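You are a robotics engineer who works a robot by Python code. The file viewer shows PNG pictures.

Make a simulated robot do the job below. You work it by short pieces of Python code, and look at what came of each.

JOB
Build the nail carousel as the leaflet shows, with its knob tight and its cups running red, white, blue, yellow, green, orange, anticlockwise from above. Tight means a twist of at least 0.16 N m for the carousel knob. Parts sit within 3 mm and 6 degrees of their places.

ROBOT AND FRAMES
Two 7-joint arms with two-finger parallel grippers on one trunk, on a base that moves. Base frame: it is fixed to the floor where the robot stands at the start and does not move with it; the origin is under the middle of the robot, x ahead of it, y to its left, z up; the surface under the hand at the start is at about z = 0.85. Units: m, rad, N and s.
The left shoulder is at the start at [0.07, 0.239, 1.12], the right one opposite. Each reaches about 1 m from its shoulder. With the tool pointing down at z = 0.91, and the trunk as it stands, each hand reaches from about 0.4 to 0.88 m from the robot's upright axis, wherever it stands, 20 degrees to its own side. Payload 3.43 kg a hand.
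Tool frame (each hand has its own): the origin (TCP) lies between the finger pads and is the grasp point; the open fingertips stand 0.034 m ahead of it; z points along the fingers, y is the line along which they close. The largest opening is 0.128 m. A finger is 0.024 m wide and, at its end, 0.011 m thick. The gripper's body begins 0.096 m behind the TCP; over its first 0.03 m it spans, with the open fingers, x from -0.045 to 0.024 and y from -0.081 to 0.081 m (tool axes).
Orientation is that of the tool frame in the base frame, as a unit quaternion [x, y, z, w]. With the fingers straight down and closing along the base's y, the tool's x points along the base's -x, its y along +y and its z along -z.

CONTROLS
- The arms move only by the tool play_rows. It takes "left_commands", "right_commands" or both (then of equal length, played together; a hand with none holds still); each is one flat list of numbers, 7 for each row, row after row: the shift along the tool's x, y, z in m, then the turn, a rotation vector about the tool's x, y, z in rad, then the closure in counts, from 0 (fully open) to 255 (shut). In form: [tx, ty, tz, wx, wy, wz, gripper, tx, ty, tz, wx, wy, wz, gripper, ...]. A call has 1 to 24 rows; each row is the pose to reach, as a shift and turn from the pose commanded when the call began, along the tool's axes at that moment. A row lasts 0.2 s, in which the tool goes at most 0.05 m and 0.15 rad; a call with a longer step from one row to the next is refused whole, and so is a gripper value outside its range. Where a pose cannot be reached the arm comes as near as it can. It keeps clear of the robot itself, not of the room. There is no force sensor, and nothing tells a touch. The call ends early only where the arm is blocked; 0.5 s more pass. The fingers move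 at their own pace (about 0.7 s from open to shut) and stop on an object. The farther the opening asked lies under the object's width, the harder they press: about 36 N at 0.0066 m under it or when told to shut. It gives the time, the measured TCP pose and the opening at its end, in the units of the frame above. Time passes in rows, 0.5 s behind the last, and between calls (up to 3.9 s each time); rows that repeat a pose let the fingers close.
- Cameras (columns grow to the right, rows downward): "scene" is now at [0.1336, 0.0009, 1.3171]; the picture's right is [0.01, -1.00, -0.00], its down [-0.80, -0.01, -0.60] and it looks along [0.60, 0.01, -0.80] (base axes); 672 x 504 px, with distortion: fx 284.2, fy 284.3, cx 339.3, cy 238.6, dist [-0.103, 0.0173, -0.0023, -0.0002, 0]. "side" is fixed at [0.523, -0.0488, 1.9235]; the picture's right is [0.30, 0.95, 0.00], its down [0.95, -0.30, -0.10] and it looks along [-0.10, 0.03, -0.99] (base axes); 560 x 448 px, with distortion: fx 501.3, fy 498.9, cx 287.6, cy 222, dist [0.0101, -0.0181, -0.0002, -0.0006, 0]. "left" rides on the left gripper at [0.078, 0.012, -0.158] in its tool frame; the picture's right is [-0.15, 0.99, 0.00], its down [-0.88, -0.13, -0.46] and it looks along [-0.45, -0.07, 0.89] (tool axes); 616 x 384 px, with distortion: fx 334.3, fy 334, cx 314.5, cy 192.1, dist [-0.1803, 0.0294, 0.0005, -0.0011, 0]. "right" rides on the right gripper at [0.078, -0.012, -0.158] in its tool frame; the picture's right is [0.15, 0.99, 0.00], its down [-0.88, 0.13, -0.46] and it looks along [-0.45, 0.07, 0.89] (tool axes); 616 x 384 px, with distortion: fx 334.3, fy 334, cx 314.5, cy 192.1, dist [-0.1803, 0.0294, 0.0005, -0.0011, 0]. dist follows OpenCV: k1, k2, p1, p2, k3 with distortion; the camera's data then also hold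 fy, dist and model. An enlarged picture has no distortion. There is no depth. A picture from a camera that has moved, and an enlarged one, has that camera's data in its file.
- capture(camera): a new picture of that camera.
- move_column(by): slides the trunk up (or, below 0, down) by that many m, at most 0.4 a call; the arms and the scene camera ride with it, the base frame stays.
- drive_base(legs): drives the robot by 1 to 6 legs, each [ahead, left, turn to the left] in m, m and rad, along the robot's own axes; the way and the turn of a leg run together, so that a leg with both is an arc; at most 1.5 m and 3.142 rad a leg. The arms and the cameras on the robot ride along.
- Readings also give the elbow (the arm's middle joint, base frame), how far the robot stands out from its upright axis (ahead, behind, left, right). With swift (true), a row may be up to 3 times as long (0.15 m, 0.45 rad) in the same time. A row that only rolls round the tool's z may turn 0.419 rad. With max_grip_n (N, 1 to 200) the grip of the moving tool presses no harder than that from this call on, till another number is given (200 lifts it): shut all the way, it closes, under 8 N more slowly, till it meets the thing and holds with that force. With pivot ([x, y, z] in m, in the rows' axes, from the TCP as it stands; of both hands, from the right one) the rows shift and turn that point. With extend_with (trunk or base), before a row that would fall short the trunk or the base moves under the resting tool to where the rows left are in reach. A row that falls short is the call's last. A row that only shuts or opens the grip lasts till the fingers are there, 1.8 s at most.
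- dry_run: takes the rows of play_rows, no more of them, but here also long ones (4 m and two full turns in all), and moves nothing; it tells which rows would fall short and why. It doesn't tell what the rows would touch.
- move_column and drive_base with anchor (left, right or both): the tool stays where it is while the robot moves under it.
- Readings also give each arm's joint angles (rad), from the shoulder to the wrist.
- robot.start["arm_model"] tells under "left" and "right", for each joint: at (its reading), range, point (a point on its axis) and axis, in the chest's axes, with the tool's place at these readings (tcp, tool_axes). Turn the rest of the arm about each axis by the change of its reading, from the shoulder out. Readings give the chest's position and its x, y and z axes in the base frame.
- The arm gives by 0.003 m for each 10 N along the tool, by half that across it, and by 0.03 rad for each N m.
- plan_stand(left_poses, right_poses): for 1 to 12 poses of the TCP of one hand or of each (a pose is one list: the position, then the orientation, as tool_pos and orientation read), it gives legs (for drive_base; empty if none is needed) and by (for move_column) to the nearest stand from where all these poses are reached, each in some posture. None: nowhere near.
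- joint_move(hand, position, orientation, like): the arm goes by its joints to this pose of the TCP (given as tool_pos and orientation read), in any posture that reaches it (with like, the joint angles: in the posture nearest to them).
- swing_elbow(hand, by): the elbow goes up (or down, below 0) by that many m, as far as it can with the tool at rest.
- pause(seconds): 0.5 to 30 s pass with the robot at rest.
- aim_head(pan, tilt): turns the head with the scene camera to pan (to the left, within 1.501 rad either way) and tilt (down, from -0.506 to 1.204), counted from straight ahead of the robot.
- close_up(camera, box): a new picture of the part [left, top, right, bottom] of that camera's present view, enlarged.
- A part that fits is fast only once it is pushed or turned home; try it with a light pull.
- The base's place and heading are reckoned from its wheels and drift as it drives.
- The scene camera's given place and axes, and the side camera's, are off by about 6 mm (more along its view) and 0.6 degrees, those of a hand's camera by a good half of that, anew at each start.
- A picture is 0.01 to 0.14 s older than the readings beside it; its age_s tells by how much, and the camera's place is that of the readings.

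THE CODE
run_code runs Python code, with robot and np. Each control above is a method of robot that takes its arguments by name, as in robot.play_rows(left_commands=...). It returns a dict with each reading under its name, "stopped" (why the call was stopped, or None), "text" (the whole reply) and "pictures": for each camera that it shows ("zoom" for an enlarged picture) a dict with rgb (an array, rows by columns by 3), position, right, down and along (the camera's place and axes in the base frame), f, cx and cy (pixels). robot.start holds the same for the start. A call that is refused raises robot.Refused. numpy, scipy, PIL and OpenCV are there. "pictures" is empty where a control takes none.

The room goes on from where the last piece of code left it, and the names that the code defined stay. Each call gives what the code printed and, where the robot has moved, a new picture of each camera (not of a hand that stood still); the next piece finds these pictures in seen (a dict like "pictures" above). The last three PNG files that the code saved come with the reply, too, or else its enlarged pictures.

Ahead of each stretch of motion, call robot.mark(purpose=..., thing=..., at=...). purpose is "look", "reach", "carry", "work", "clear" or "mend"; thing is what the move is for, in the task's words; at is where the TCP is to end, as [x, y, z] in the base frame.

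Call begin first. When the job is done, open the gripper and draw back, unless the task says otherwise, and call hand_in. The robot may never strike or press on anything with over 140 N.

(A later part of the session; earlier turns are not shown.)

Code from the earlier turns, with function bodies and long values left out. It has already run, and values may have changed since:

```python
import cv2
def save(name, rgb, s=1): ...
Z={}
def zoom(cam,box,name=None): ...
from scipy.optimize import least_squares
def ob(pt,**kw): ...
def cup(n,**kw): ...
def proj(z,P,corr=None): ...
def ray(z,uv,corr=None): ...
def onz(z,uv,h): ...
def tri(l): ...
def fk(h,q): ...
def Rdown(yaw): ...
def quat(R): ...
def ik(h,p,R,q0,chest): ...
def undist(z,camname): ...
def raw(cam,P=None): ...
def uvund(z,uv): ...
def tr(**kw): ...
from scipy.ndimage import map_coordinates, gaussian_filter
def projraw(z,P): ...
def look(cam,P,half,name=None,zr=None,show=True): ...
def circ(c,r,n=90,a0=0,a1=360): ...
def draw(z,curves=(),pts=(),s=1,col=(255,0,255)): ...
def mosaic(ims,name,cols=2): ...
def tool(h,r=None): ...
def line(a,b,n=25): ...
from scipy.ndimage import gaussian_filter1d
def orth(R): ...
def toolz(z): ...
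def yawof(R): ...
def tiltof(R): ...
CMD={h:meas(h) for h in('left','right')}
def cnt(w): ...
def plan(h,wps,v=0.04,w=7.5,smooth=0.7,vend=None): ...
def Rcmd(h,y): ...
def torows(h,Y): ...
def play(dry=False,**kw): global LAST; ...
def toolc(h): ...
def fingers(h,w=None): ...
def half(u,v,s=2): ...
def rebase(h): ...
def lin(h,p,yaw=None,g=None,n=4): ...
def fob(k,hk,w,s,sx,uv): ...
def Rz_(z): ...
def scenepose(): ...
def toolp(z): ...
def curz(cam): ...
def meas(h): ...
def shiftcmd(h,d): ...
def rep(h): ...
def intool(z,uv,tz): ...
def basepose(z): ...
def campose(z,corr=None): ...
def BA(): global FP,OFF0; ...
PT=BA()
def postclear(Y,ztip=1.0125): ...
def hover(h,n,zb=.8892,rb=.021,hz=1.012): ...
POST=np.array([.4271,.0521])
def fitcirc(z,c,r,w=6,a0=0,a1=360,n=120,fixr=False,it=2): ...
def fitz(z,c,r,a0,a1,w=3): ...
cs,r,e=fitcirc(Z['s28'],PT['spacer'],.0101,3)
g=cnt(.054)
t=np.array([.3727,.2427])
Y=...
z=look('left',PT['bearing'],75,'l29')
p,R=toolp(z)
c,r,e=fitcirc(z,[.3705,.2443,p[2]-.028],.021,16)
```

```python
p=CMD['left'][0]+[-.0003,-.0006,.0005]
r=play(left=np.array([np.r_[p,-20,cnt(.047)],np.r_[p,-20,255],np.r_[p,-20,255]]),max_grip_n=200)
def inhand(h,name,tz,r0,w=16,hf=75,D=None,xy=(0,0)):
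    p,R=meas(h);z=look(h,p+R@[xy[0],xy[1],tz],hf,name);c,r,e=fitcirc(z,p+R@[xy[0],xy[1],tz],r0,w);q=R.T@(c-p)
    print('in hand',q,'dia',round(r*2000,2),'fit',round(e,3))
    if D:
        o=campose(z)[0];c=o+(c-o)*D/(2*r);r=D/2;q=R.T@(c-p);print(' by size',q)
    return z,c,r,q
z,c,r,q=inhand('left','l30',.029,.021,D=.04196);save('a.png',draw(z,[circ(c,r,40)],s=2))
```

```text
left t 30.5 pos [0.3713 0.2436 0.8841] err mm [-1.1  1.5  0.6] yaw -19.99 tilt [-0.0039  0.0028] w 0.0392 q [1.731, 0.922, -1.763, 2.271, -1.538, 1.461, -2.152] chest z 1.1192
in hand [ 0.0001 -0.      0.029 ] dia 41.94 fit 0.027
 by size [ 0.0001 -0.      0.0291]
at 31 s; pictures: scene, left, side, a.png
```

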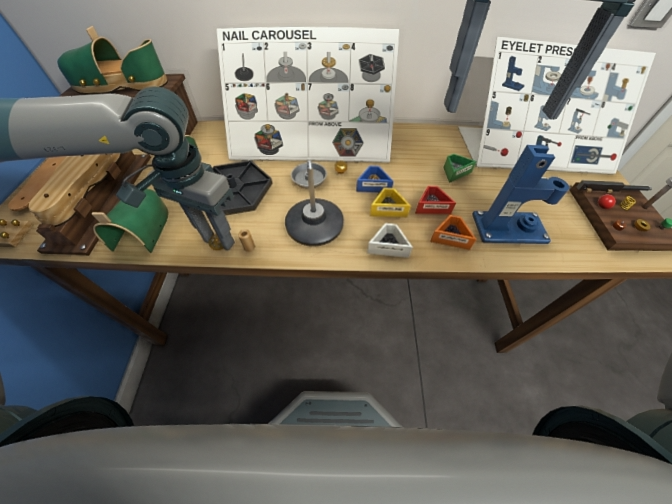

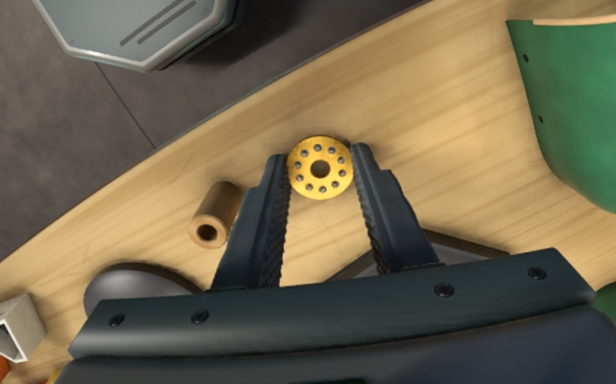

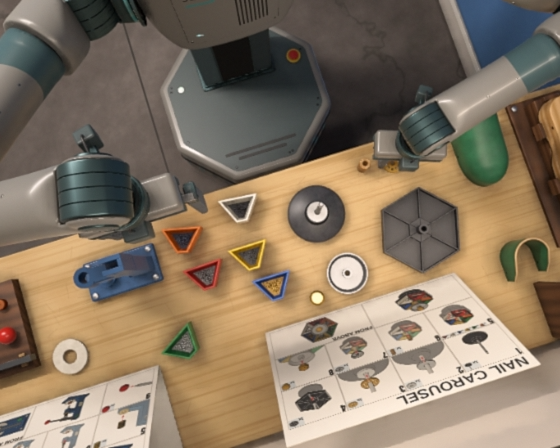

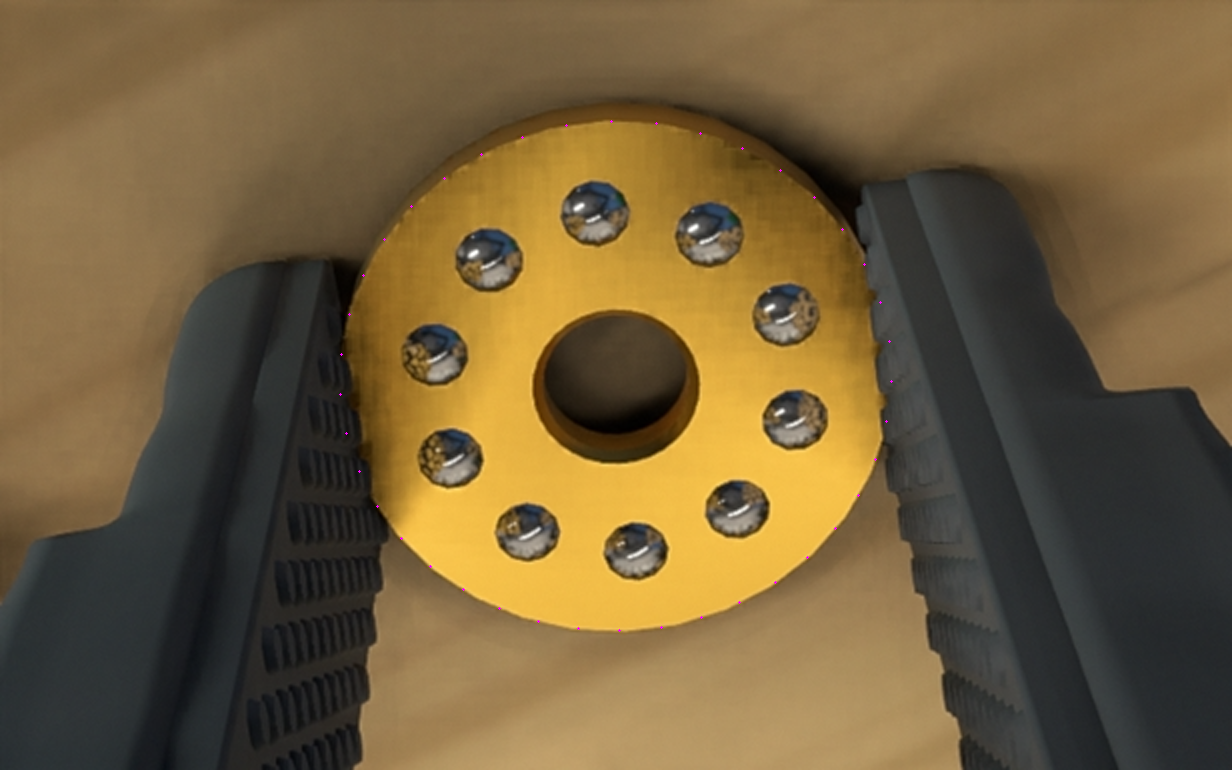

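```python
r=play(left=lin('left',CMD['left'][0]+[0,0,.013],n=3))
z,c,r,q=inhand('left','l31',.029,.021,D=.04196);save('a.png',draw(z,[circ(c,r,40)],s=1))
a=look('scene',PT['bearing']+[0,0,.01],40,'s31');save('b.png',a['rgb'])
```

```text
left t 31.6 pos [0.3709 0.2426 0.896 ] err mm [-1.5  0.5 -0.5] yaw -19.93 tilt [-0.0067 -0.0008] w 0.0392 q [1.751, 0.92, -1.747, 2.272, -1.508, 1.477, -2.152] chest z 1.1192
in hand [ 0.0001 -0.      0.029 ] dia 41.89 fit 0.06
 by size [-0.     -0.0001  0.0293]
at 32 s; pictures: scene, left, side, a.png, b.png
```

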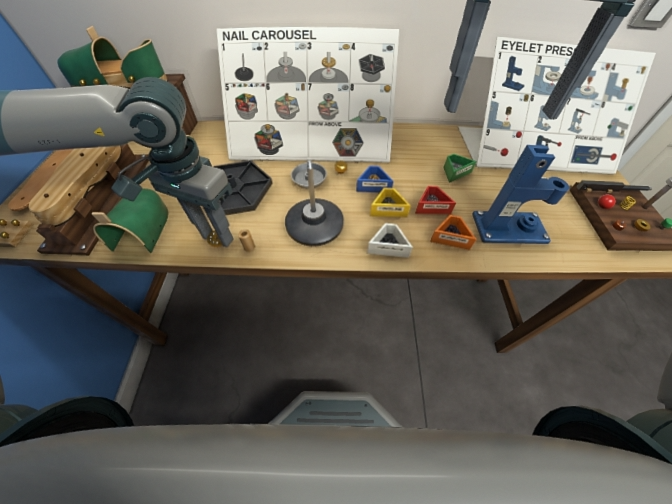

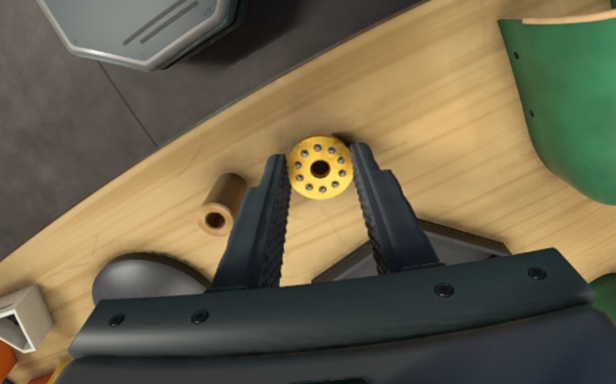

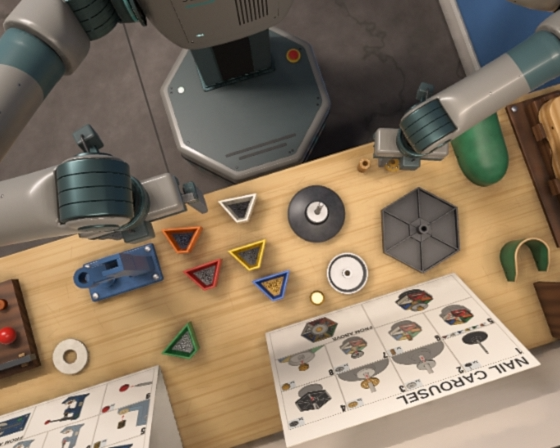

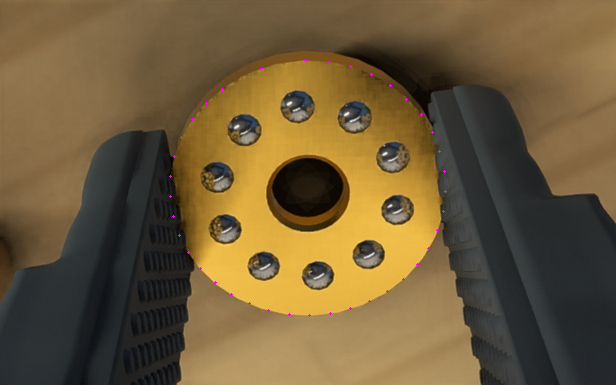

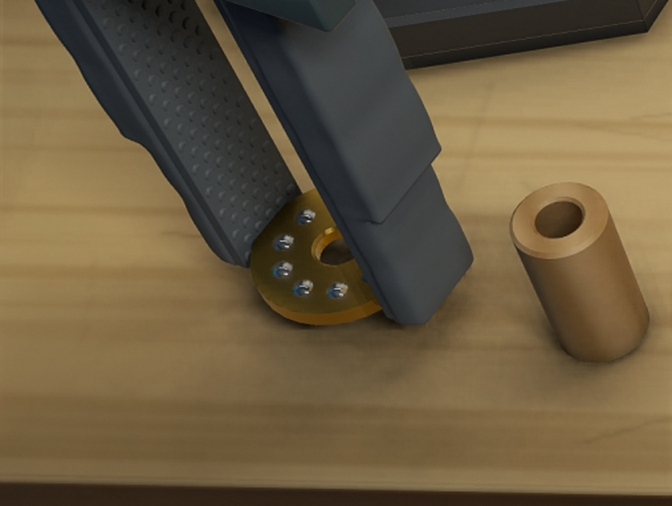

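```python
z,c,r,q=inhand('left','l32',.029,.021,D=.04196)
assert q[2]<.0298
robot.mark(purpose="carry",thing="bearing",at=[.427,.052,.926])
p0=CMD['left'][0];P=np.array([.4280,.0520])
Y=plan('left',[(p0+[0,0,.035],-20,255,.015),([.392,.18,1.055],-20,255,.03),([.422,.07,1.078],-20,255,.03),([*P,1.07],-20,255,.015),([*P,1.056],-20,255,.008)],smooth=.9)
r=play(left=Y)
z,c,r,q=inhand('left','l33',.029,.021,D=.04196)
hover('left','34')
z=Z['l34'];cw,rw,e=fitcirc(z,np.r_[POST,.8899],.021,8,-70,-70+360);print('washer',cw,rw*2000,e,'offset',cw-c)
```

```text
in hand [ 0.0001 -0.      0.029 ] dia 41.9 fit 0.054
 by size [-0.     -0.0001  0.0293]
left t 35.9 pos [0.4275 0.0519 1.056 ] err mm [-0.5 -0.1  0. ] yaw -19.94 tilt [-0.005   0.0016] w 0.0392 q [1.977, 0.414, -1.613, 1.864, -1.18, 1.581, -2.047] chest z 1.1191
in hand [ 0.0001 -0.      0.029 ] dia 41.92 fit 0.066
 by size [ 0.     -0.      0.0292]
washer [0.4267 0.0525 0.8899] 42.152972433497965 0.030412858877082796 offset [-0.0006  0.0006 -0.137 ]
at 36 s; pictures: scene, left, side, a.png, b.png
```

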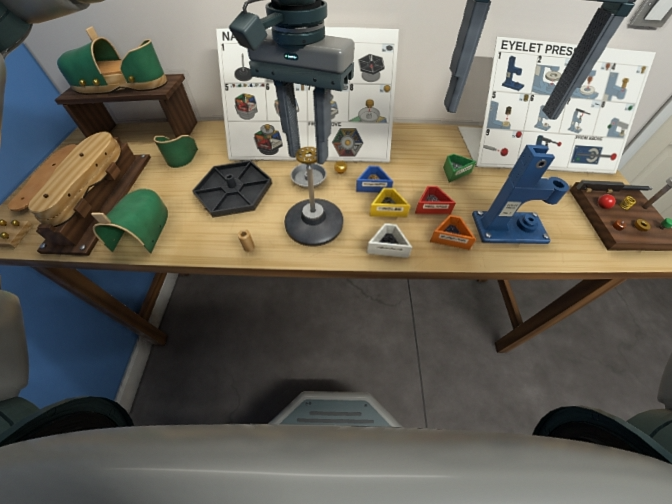

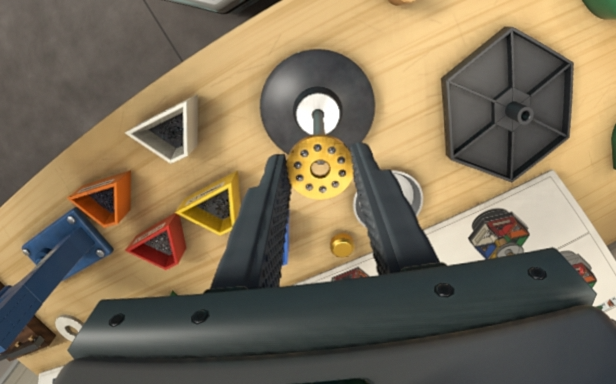

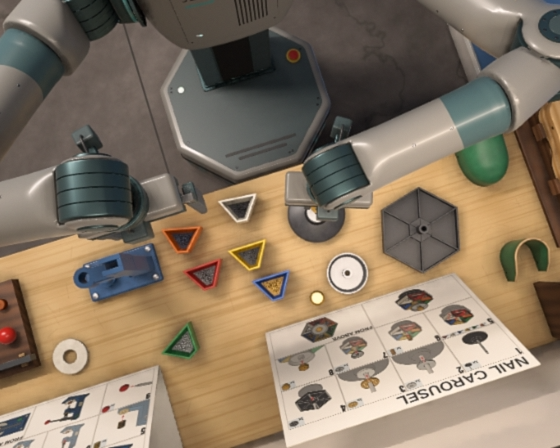

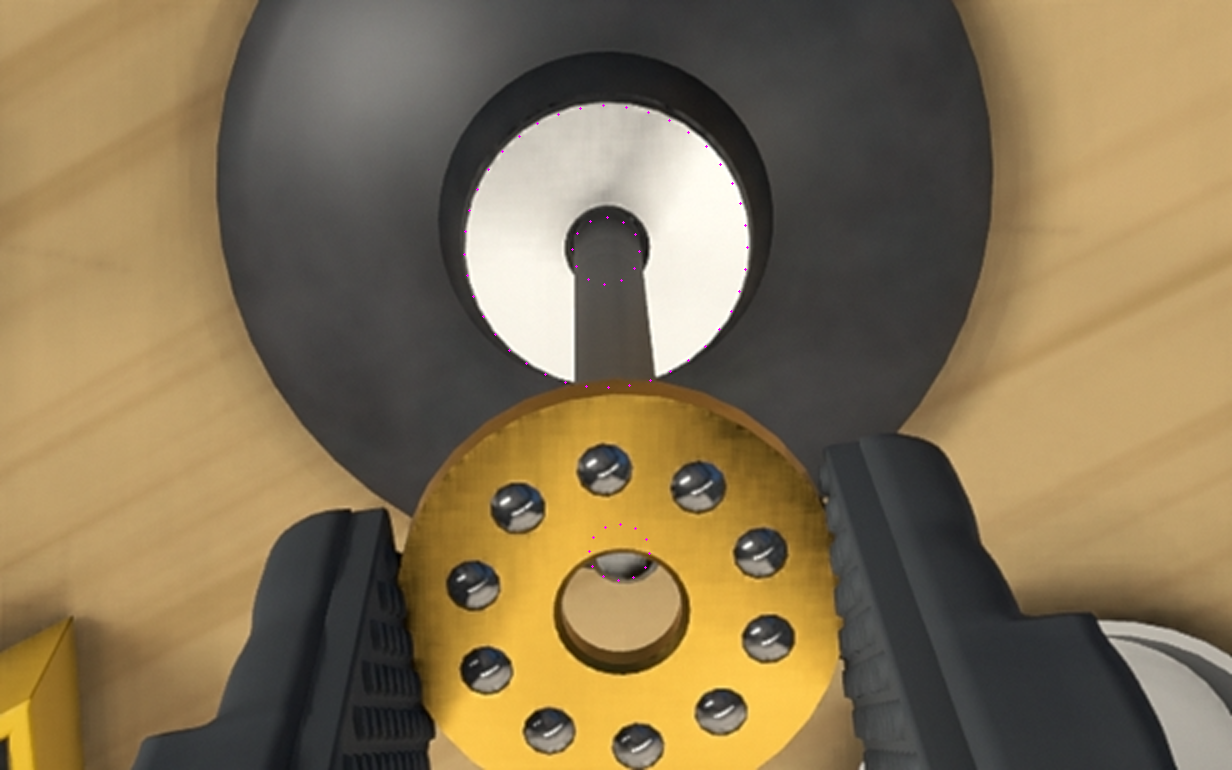

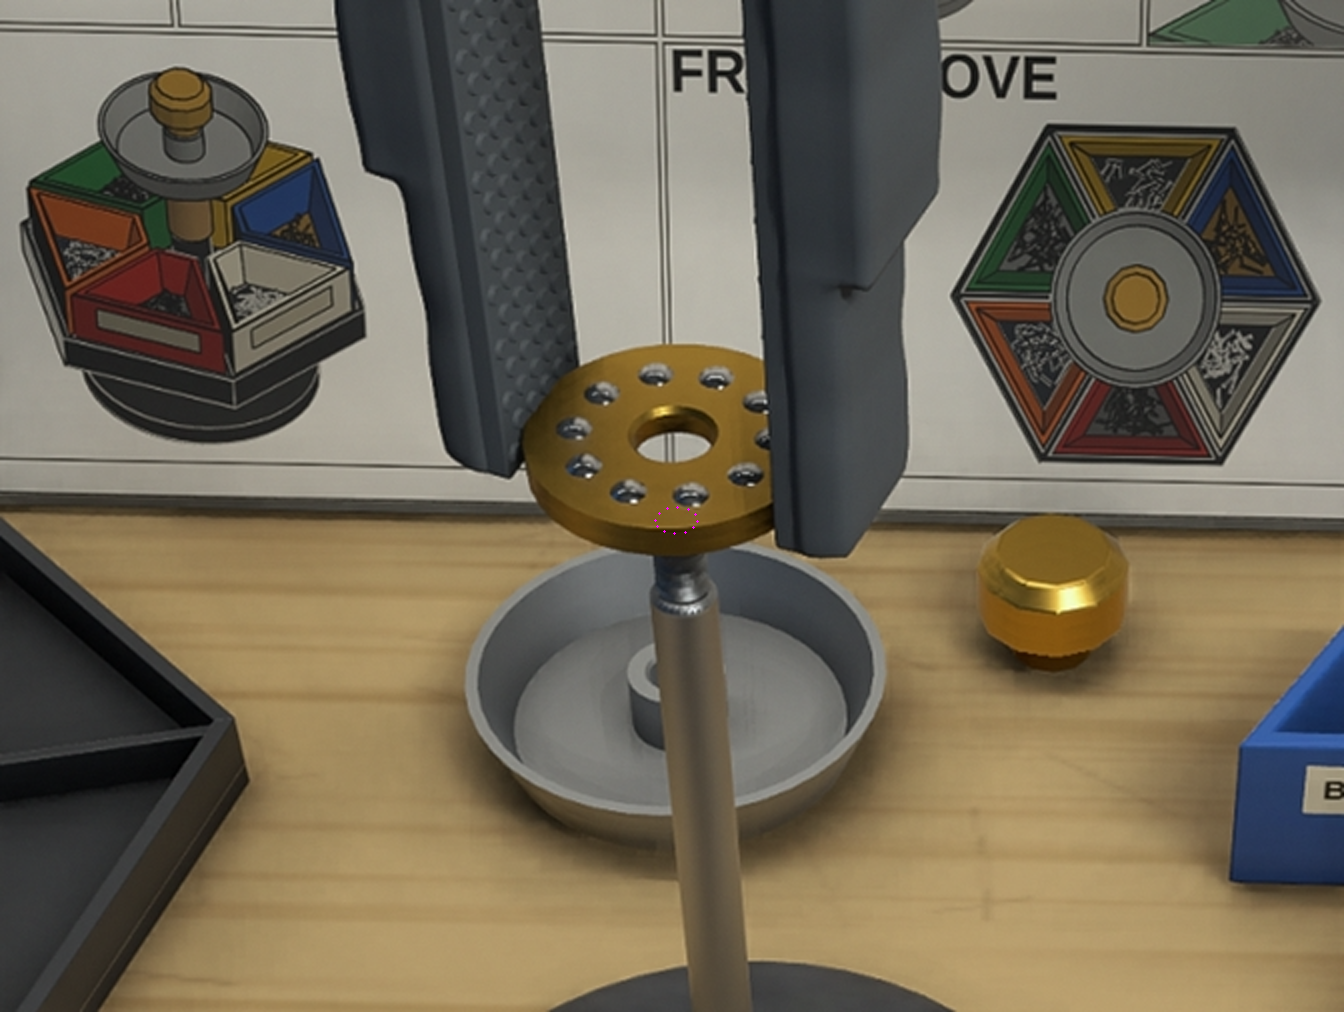

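```python
P=np.array([.4274,.0524])
Y=plan('left',[([*P,1.052],-20,255,.005),([*P,1.026],-20,255,.007),([*P,.94],-20,255,.018),([*P,.9255],-20,255,.007)],smooth=.5)
r=play(left=Y)
z,c,r,q=inhand('left','l35',.029,.021,D=.04196);save('a.png',draw(z,[circ(c,r,40)],s=1))
a=look('scene',np.r_[POST,.90],45,'s35');save('b.png',draw(a,s=2))
c,r,e=fitcirc(Z['l21'],PT['trayhub'],.009,4);print('hub',c,r*2000,e)
c,r,e=fitcirc(Z['s4'],PT['trayhub'],.009,4);print('hub',c,r*2000,e)
TR=np.array([PT['tray%d'%i] for i in range(6)]);d=TR-TR.mean(0);print(TR.mean(0),np.linalg.norm(d[:,:2],axis=1),np.degrees(np.arctan2(d[:,1],d[:,0]))%60)
```

```text
left t 38.9 pos [0.4263 0.0527 0.9273] err mm [-1.1  0.3  1.8] yaw -19.94 tilt [ 0.0044 -0.0034] w 0.0392 q [1.792, 0.424, -1.723, 1.977, -1.419, 1.433, -1.963] chest z 1.1216
in hand [ 0.0001 -0.      0.029 ] dia 42.07 fit 0.059
 by size [ 0.0003 -0.      0.0285]
hub [0.5281 0.2517 0.8886] 19.987043102887053 0.008183193157876995
hub [0.5288 0.2525 0.8886] 19.971283503914428 0.03404453626816139
[0.5278 0.2518 0.8656] [0.0923 0.0927 0.0914 0.0918 0.0926 0.0914] [43.4575 43.6937 43.8506 43.3503 43.908  44.0118]
at 39 s; pictures: scene, left, side, a.png, b.png
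```

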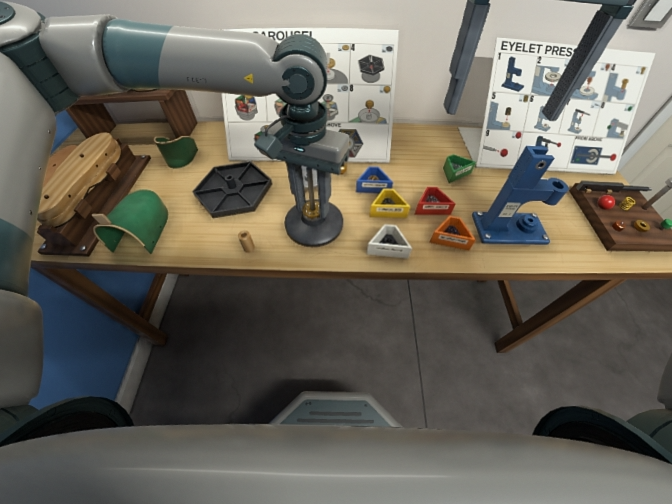

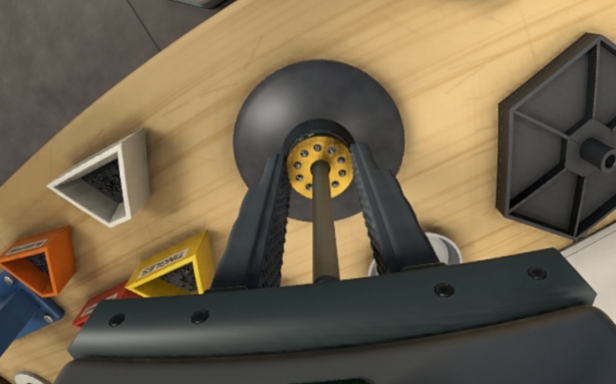

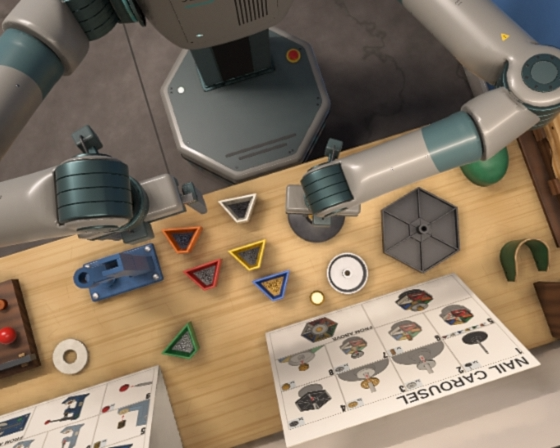

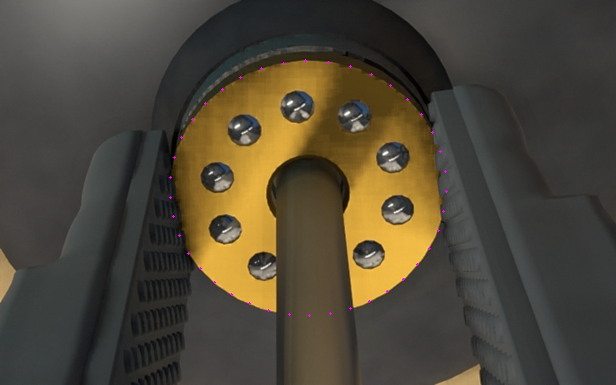

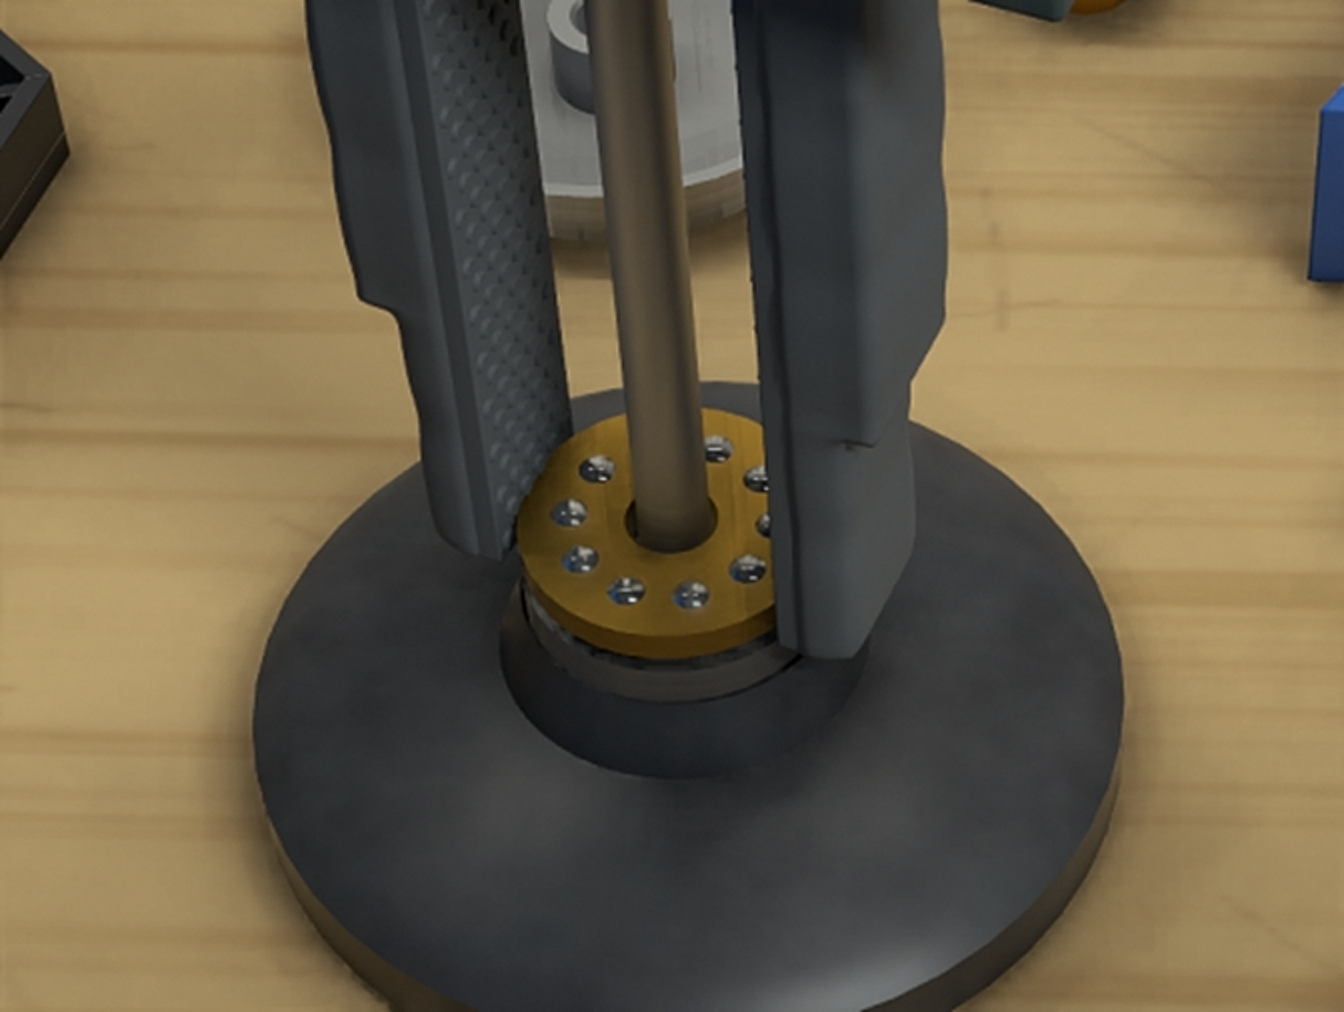

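```python
g=cnt(.054);p0=CMD['left'][0]-[0,0,.0015]
robot.mark(purpose="clear",thing="bearing",at=[.475,.04,.965])
play(left=np.array([np.r_[p0,-20,255],np.r_[p0,-20,g]]))
robot.mark(purpose="reach",thing="tray",at=[.528,.2517,.902])
t=np.array([.5290,.2508]);g2=cnt(.036)
Y=plan('left',[(p0+[0,0,.008],-20,g,.02),([.478,.04,.962],-20,g,.025),([.52,.21,.97],-26,g2),([*t,.945],-27,g2,.03),([*t,.915],-27,g2,.015),([*t,.902],-27,g2,.009)],smooth=.55)
print(postclear(Y));assert postclear(Y)>.012
play(left=Y)
z,c,r,q=inhand('left','l36',.0134,.010,w=20,D=.02);save('a.png',draw(z,[circ(c,r,40)]+fingers('left'),s=1))
a=look('scene',np.r_[POST,.90],45,'s36');save('b.png',draw(a,s=1))
a=look('scene',PT['trayhub'],56,'s37');save('c.png',draw(a,s=1))
```

```text
left t 39.8 pos [0.426  0.0535 0.9238] err mm [-1.4  1.1 -0.2] yaw -19.94 tilt [-0.0034 -0.0031] w 0.054 q [1.785, 0.424, -1.724, 1.972, -1.415, 1.435, -1.969] chest z 1.121
0.0203
left t 43.1 pos [0.5286 0.252  0.9015] err mm [-0.4  1.2 -0.5] yaw -27.13 tilt [-0.0021  0.0042] w 0.0361 q [1.726, 0.754, -1.754, 1.742, -1.475, 1.48, -2.641] chest z 1.1225
in hand [ 0.0004 -0.0003  0.0134] dia 20.16 fit 0.034
 by size [ 0.001  -0.0002  0.0121]
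at 43 s; pictures: scene, left, side, a.png, b.png, c.png
```

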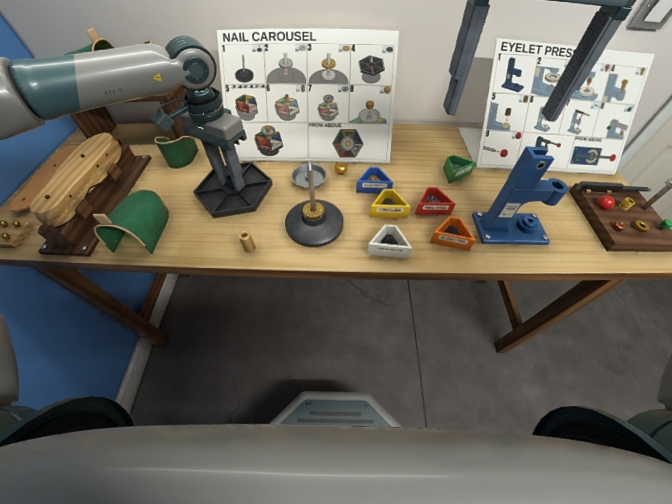

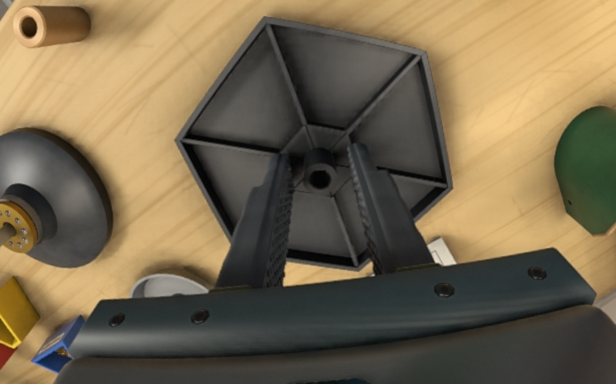

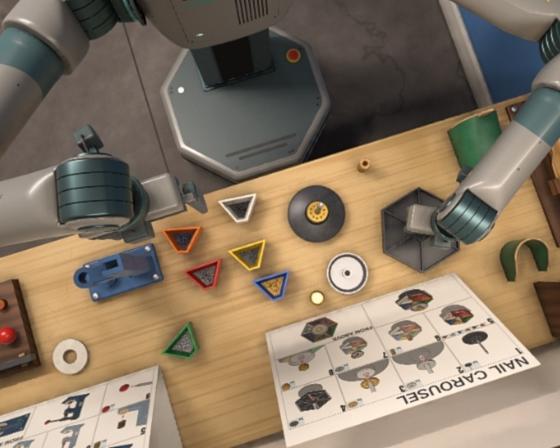

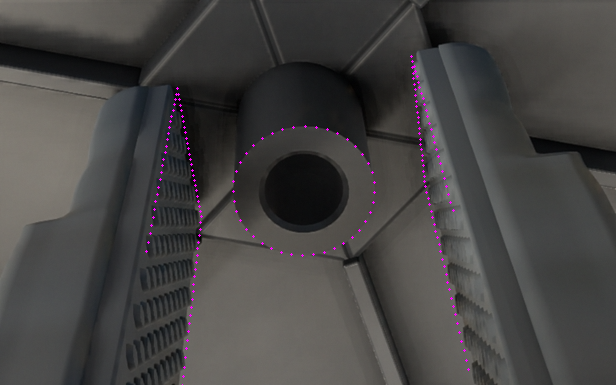

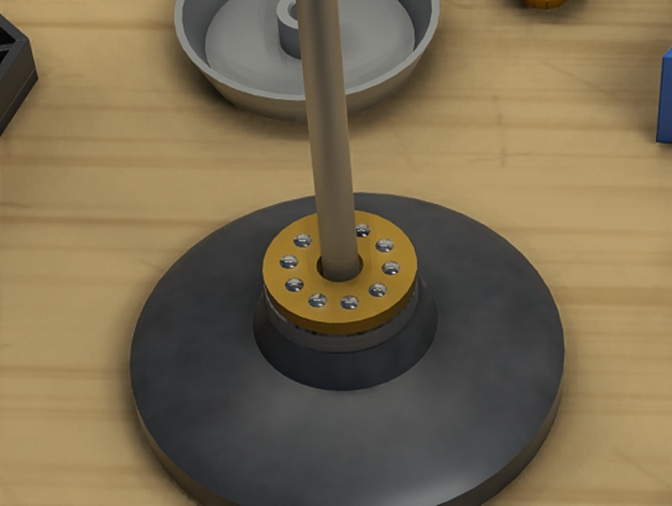

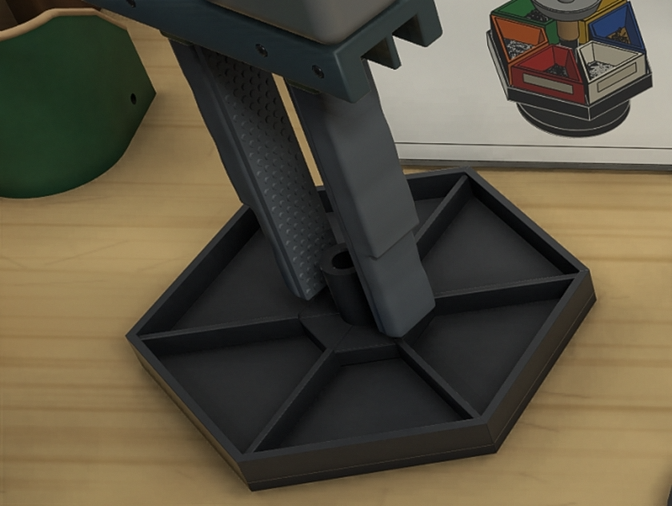

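```python
p=CMD['left'][0]+[-.0006,0,0]
r=play(left=np.array([np.r_[p,-27,255],np.r_[p,-27,255]]))
z,c,r,q=inhand('left','l38',.0125,.010,w=10);save('a.png',draw(z,[circ(c,r,40)],s=1))
z=look('left',PT['trayhub']-[0,0,.02],190,'l39');save('b.png',draw(z,pts=[PT['tray%d'%i] for i in range(6)],s=2))
c,r,e=fitcirc(Z['s36'],np.r_[POST,.896],.021,5);print('bearing',c,r*2000,e)
```

```text
left t 43.9 pos [0.5285 0.2522 0.9013] err mm [ 0.1  1.4 -0.7] yaw -27.14 tilt [-0.0025  0.0036] w 0.0195 q [1.726, 0.756, -1.752, 1.745, -1.475, 1.48, -2.641] chest z 1.1225
in hand [0.0007 0.0001 0.0125] dia 20.07 fit 0.049
bearing [0.4272 0.0523 0.896 ] 41.93059906108145 0.003318444061217035
at 44 s; pictures: scene, left, side, a.png, b.png
```

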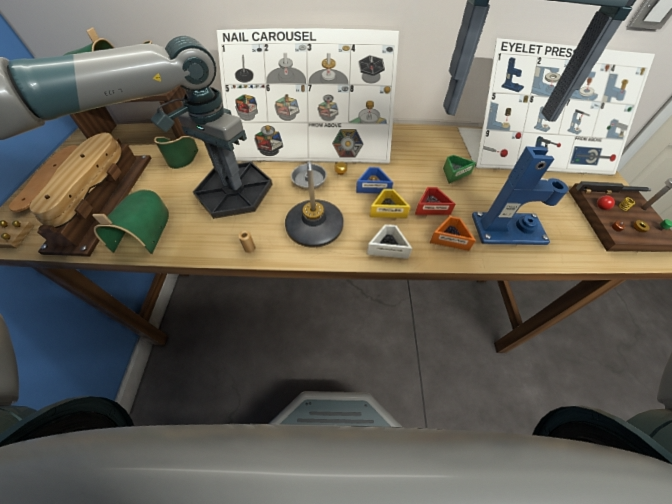

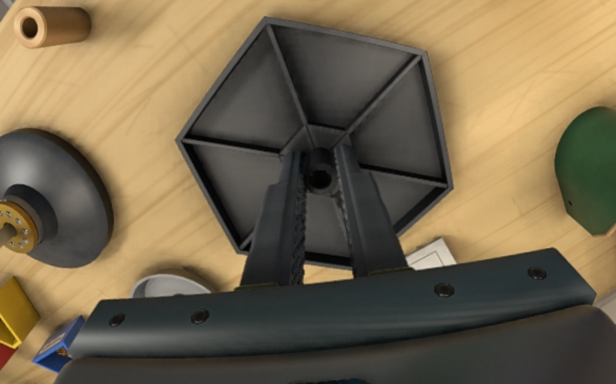

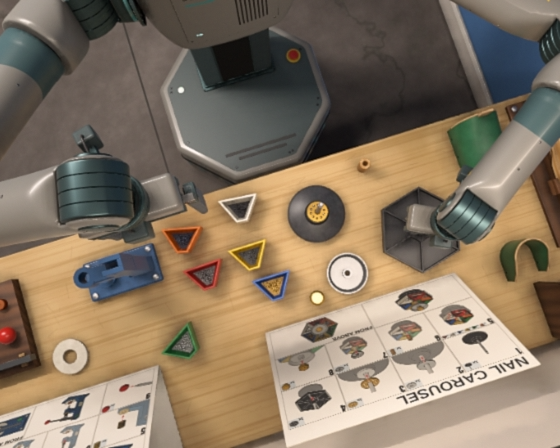

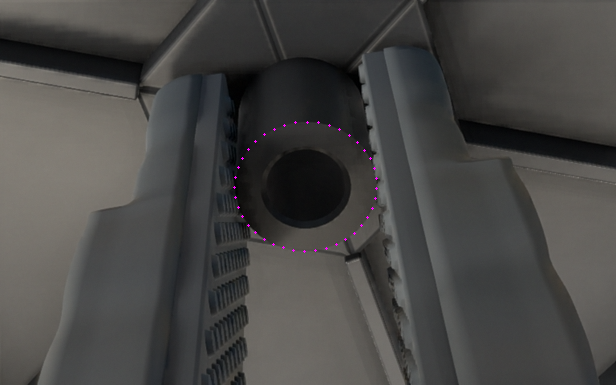

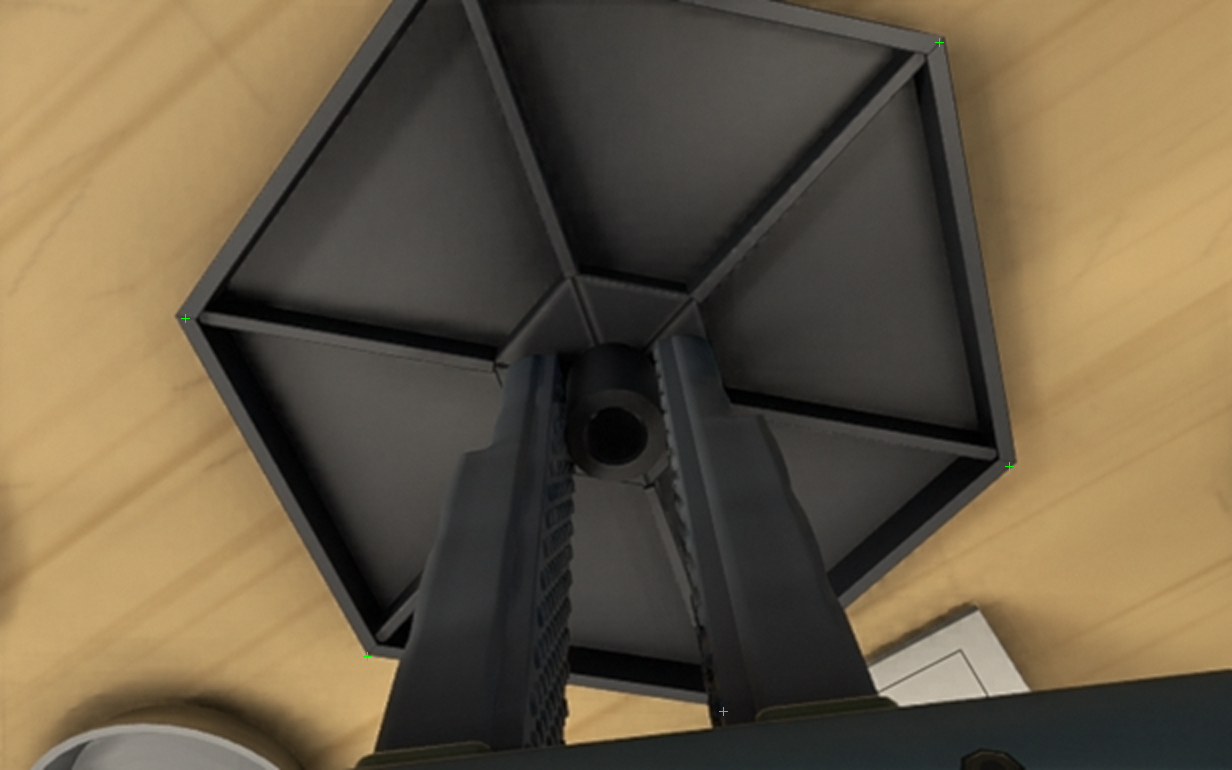

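```python
robot.mark(purpose="carry",thing="tray",at=[.428,.052,.951])
p0=CMD['left'][0];P=np.array([.4280,.0520])
Y=plan('left',[(p0+[0,0,.04],-27,255,.018),([.505,.205,1.07],-24,255,.035),([.44,.08,1.097],-20,255,.035),([*P,1.09],-20,255,.015),([*P,1.074],-20,255,.008)],smooth=.7)
for y in Y: print(y[:3],round(np.linalg.norm(y[:2]-POST),3),round(y[2]-.053-1.0122,3))
play(left=Y)
z,c,r,q=inhand('left','l40',.0125,.010,w=10)
z=look('left',np.r_[POST,1.04],300,'l41');save('a.png',draw(z,pts=[PT[k] for k in PT if k[-2:] in('FL','FR','BL','BR')]+[PT['spacer']],s=2))
a=look('scene',np.r_[POST,.99],80,'s41');save('b.png',draw(a,[circ(c,.01,20),circ(np.r_[POST,.896],.021,40),line(np.r_[POST,.9],np.r_[POST,1.07],40)],s=2))
```

```text
[0.5284 0.2508 0.9096] 0.223 -0.156
[0.5283 0.2505 0.9242] 0.223 -0.141
[0.5269 0.2479 0.9443] 0.22 -0.121
[0.523  0.2402 0.9711] 0.211 -0.094
[0.5175 0.2295 1.0015] 0.199 -0.064
[0.5117 0.2182 1.032 ] 0.186 -0.033
[0.5044 0.2039 1.0584] 0.17 -0.007
[0.4927 0.1813 1.0736] 0.145 0.008
[0.4781 0.1533 1.0811] 0.113 0.016
[0.4631 0.1244 1.0874] 0.081 0.022
[0.4489 0.097  1.0927] 0.05 0.028
[0.4385 0.0759 1.0944] 0.026 0.029
[0.4323 0.0621 1.092 ] 0.011 0.027
[0.429  0.0542 1.0871] 0.003 0.022
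[0.4281 0.0522 1.0806] 0.001 0.015
[0.428  0.052  1.0756] 0.001 0.01
[0.428 0.052 1.074] 0.001 0.009
left t 47.6 pos [0.4272 0.0527 1.0746] err mm [-0.8  0.7  0.6] yaw -20.1 tilt [-0.0022 -0.0012] w 0.0195 q [2.025, 0.414, -1.627, 1.847, -1.14, 1.58, -2.068] chest z 1.1187
in hand [0.0007 0.0001 0.0125] dia 20.07 fit 0.042
at 48 s; pictures: scene, left, side, a.png, b.png
```

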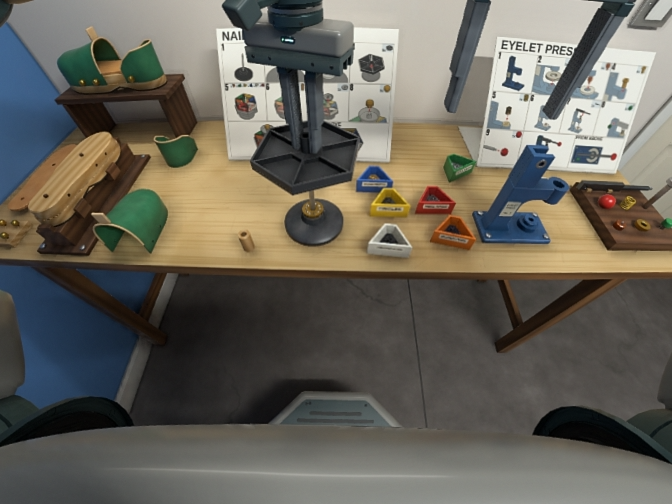

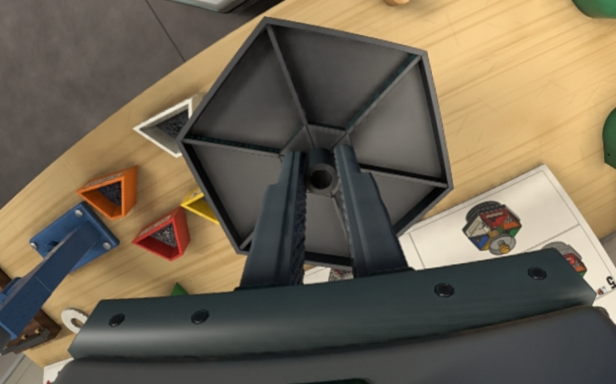

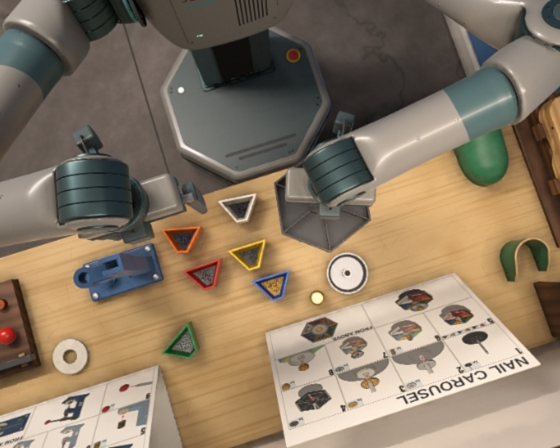

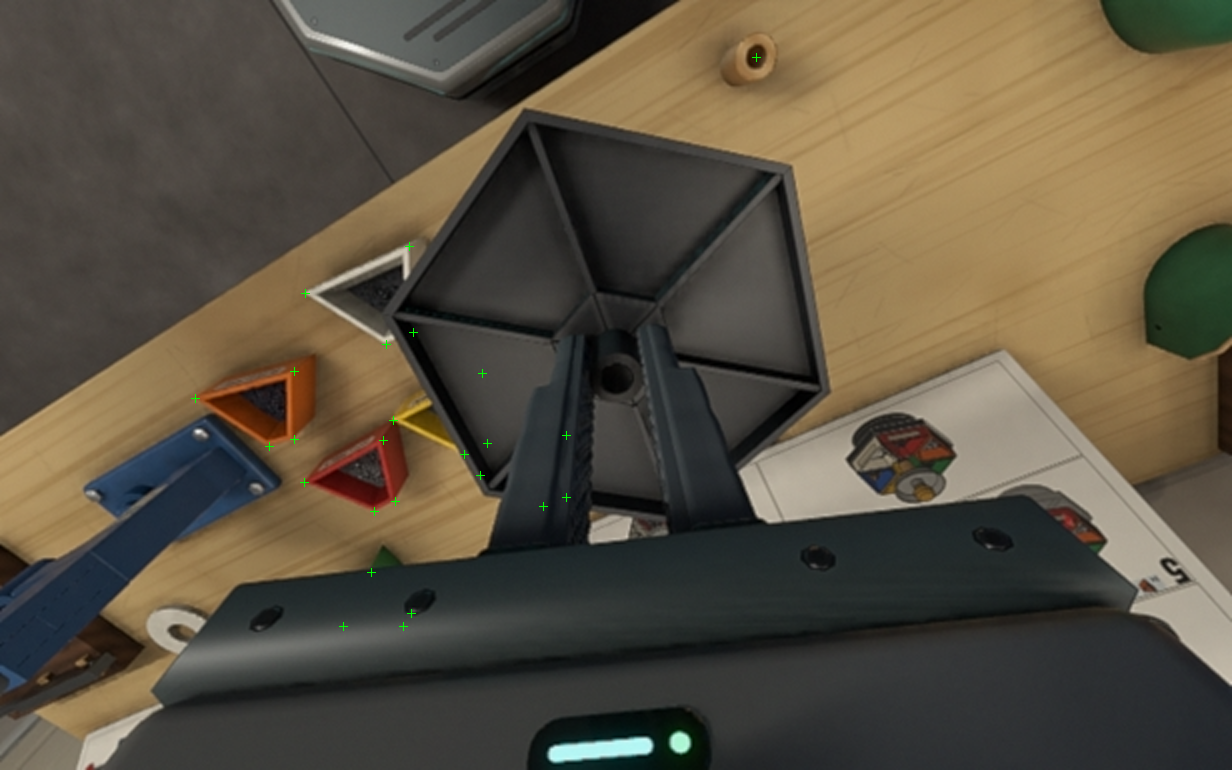

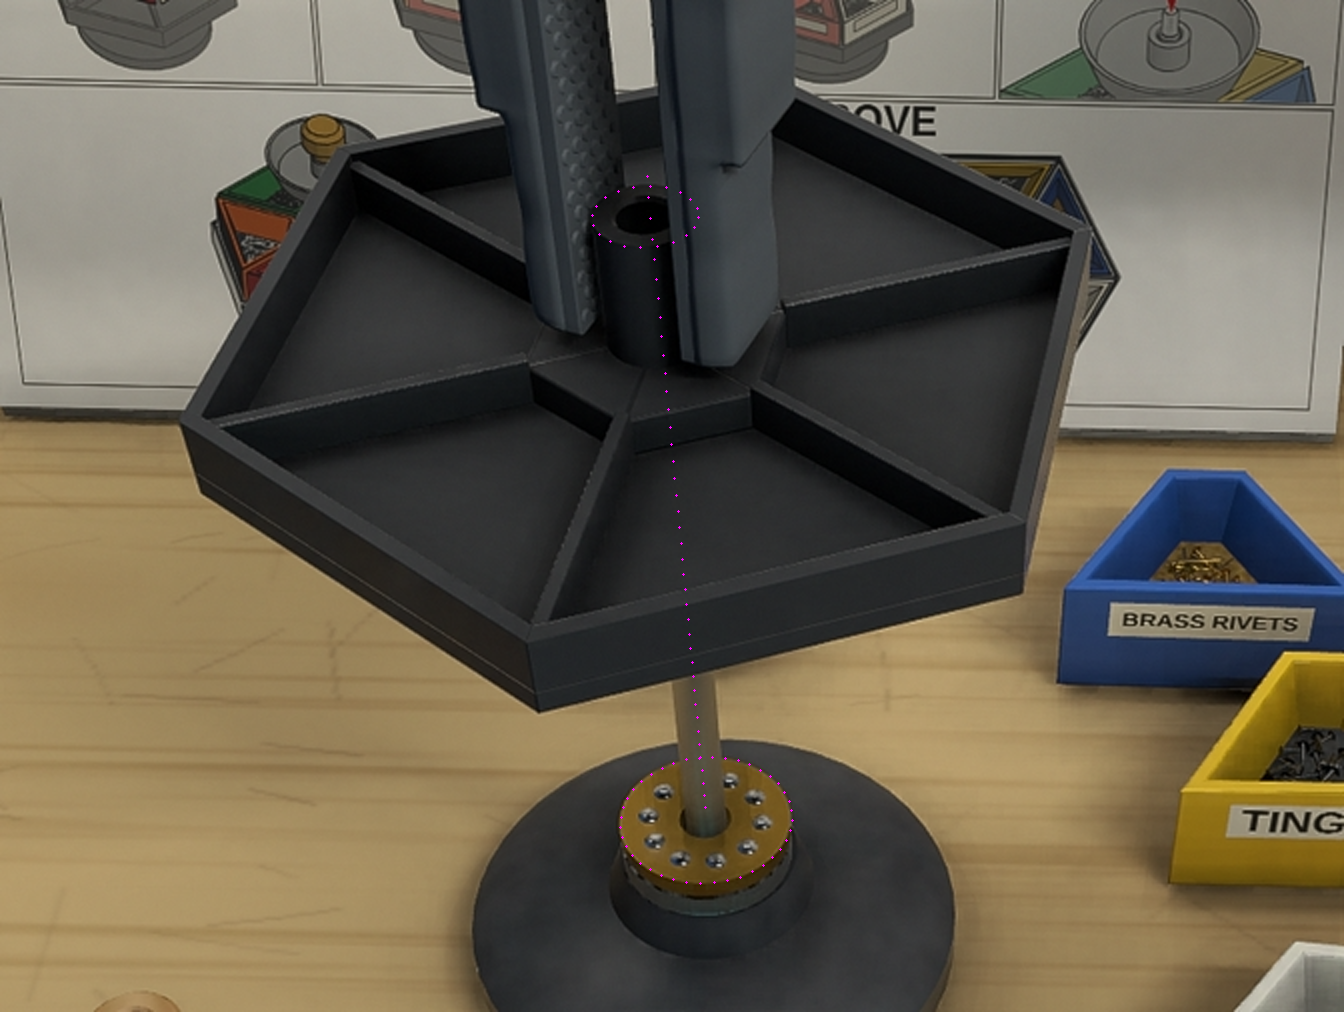

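```python
print('hub by hand',c)
s=Z['s41'];cb,r,e=fitcirc(s,np.r_[POST,.896],.021,5);print('bearing',cb,e)
zs=look('scene',c,30,'s42');ch,r,e=fitcirc(zs,c,.01,5,fixr=True);print('hub scene',ch,e,ch-cb)
z=look('left',PT['spacer'],52,'l42');cs,r,e=fitcirc(z,PT['spacer'],.0063,4);print('spacer hand',cs,r,e,cs-PT['spacer'])
cs2,r2,e=fitcirc(Z['s28'],PT['spacer'],.0063,3);print(cs2,r2,e);cs2,r2,e=fitcirc(Z['l12'],PT['spacer'],.0063,5);print(cs2,r2,e)
mosaic([draw(zs,[circ(ch,.01,30)]),draw(z,[circ(cs,.0063,20)])],'a')
```

```text
hub by hand [0.4265 0.053  1.0621]
bearing [0.4271 0.0524 0.896 ] 0.006362337657370154
hub scene [0.4268 0.0532 1.0621] 0.06612138115730595 [-0.0003  0.0007  0.1661]
spacer hand [0.3614 0.178  0.8937] 0.004912942788647172 0.07175119164558319 [ 0.0011 -0.0008  0.    ]
[0.3602 0.1789 0.8937] 0.005576556755983311 0.02376888472649646
[0.3606 0.1788 0.8937] 0.005566882622222135 0.010616429420193167
at 48 s; pictures: a.png
```

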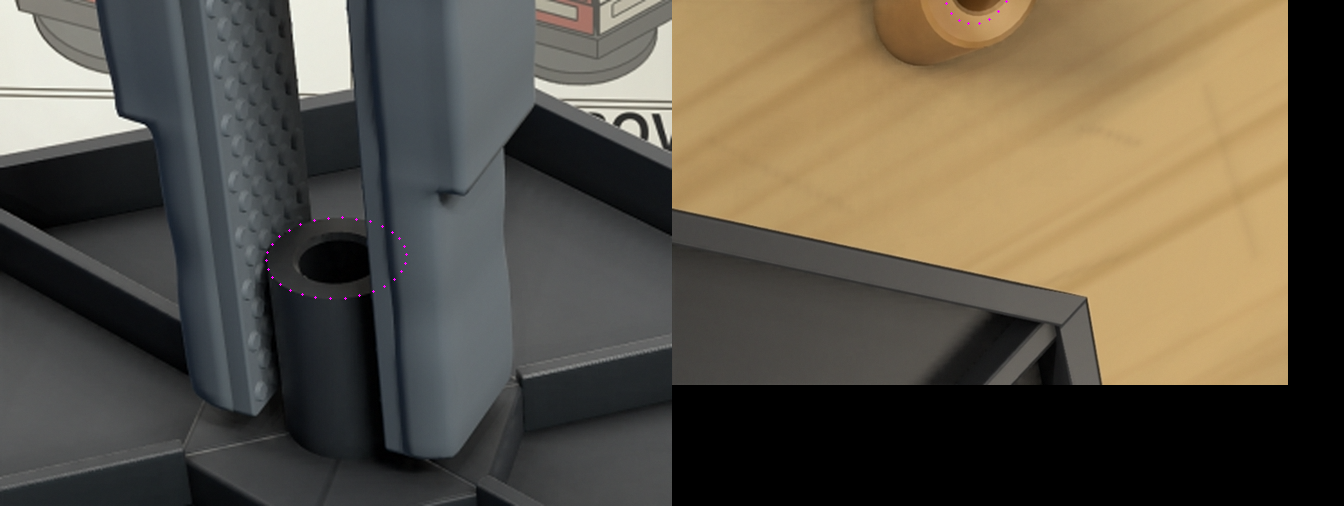

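```python
P=np.array([.4284,.0514])
Y=plan('left',[([*P,1.069],-20,255,.005),([*P,1.030],-20,255,.007)],smooth=.4)
play(left=Y)
z,c,r,q=inhand('left','l43',.0125,.010,w=10);save('a.png',draw(z,[circ(c,r,40)],s=1))
a=look('scene',np.r_[POST,.97],80,'s43');save('b.png',draw(a,[circ(c,.01,20),circ(np.r_[POST,.896],.021,40),line(np.r_[POST,.9],np.r_[POST,1.07],40)],s=1))
```

```text
left t 49.7 pos [0.4291 0.0523 1.0298] err mm [ 0.7  0.9 -0.2] yaw -20.01 tilt [-0.0012 -0.0008] w 0.0195 q [1.963, 0.417, -1.665, 1.897, -1.213, 1.518, -2.039] chest z 1.1198
in hand [0.0007 0.0001 0.0125] dia 20.07 fit 0.038
at 50 s; pictures: scene, left, side, a.png, b.png
```

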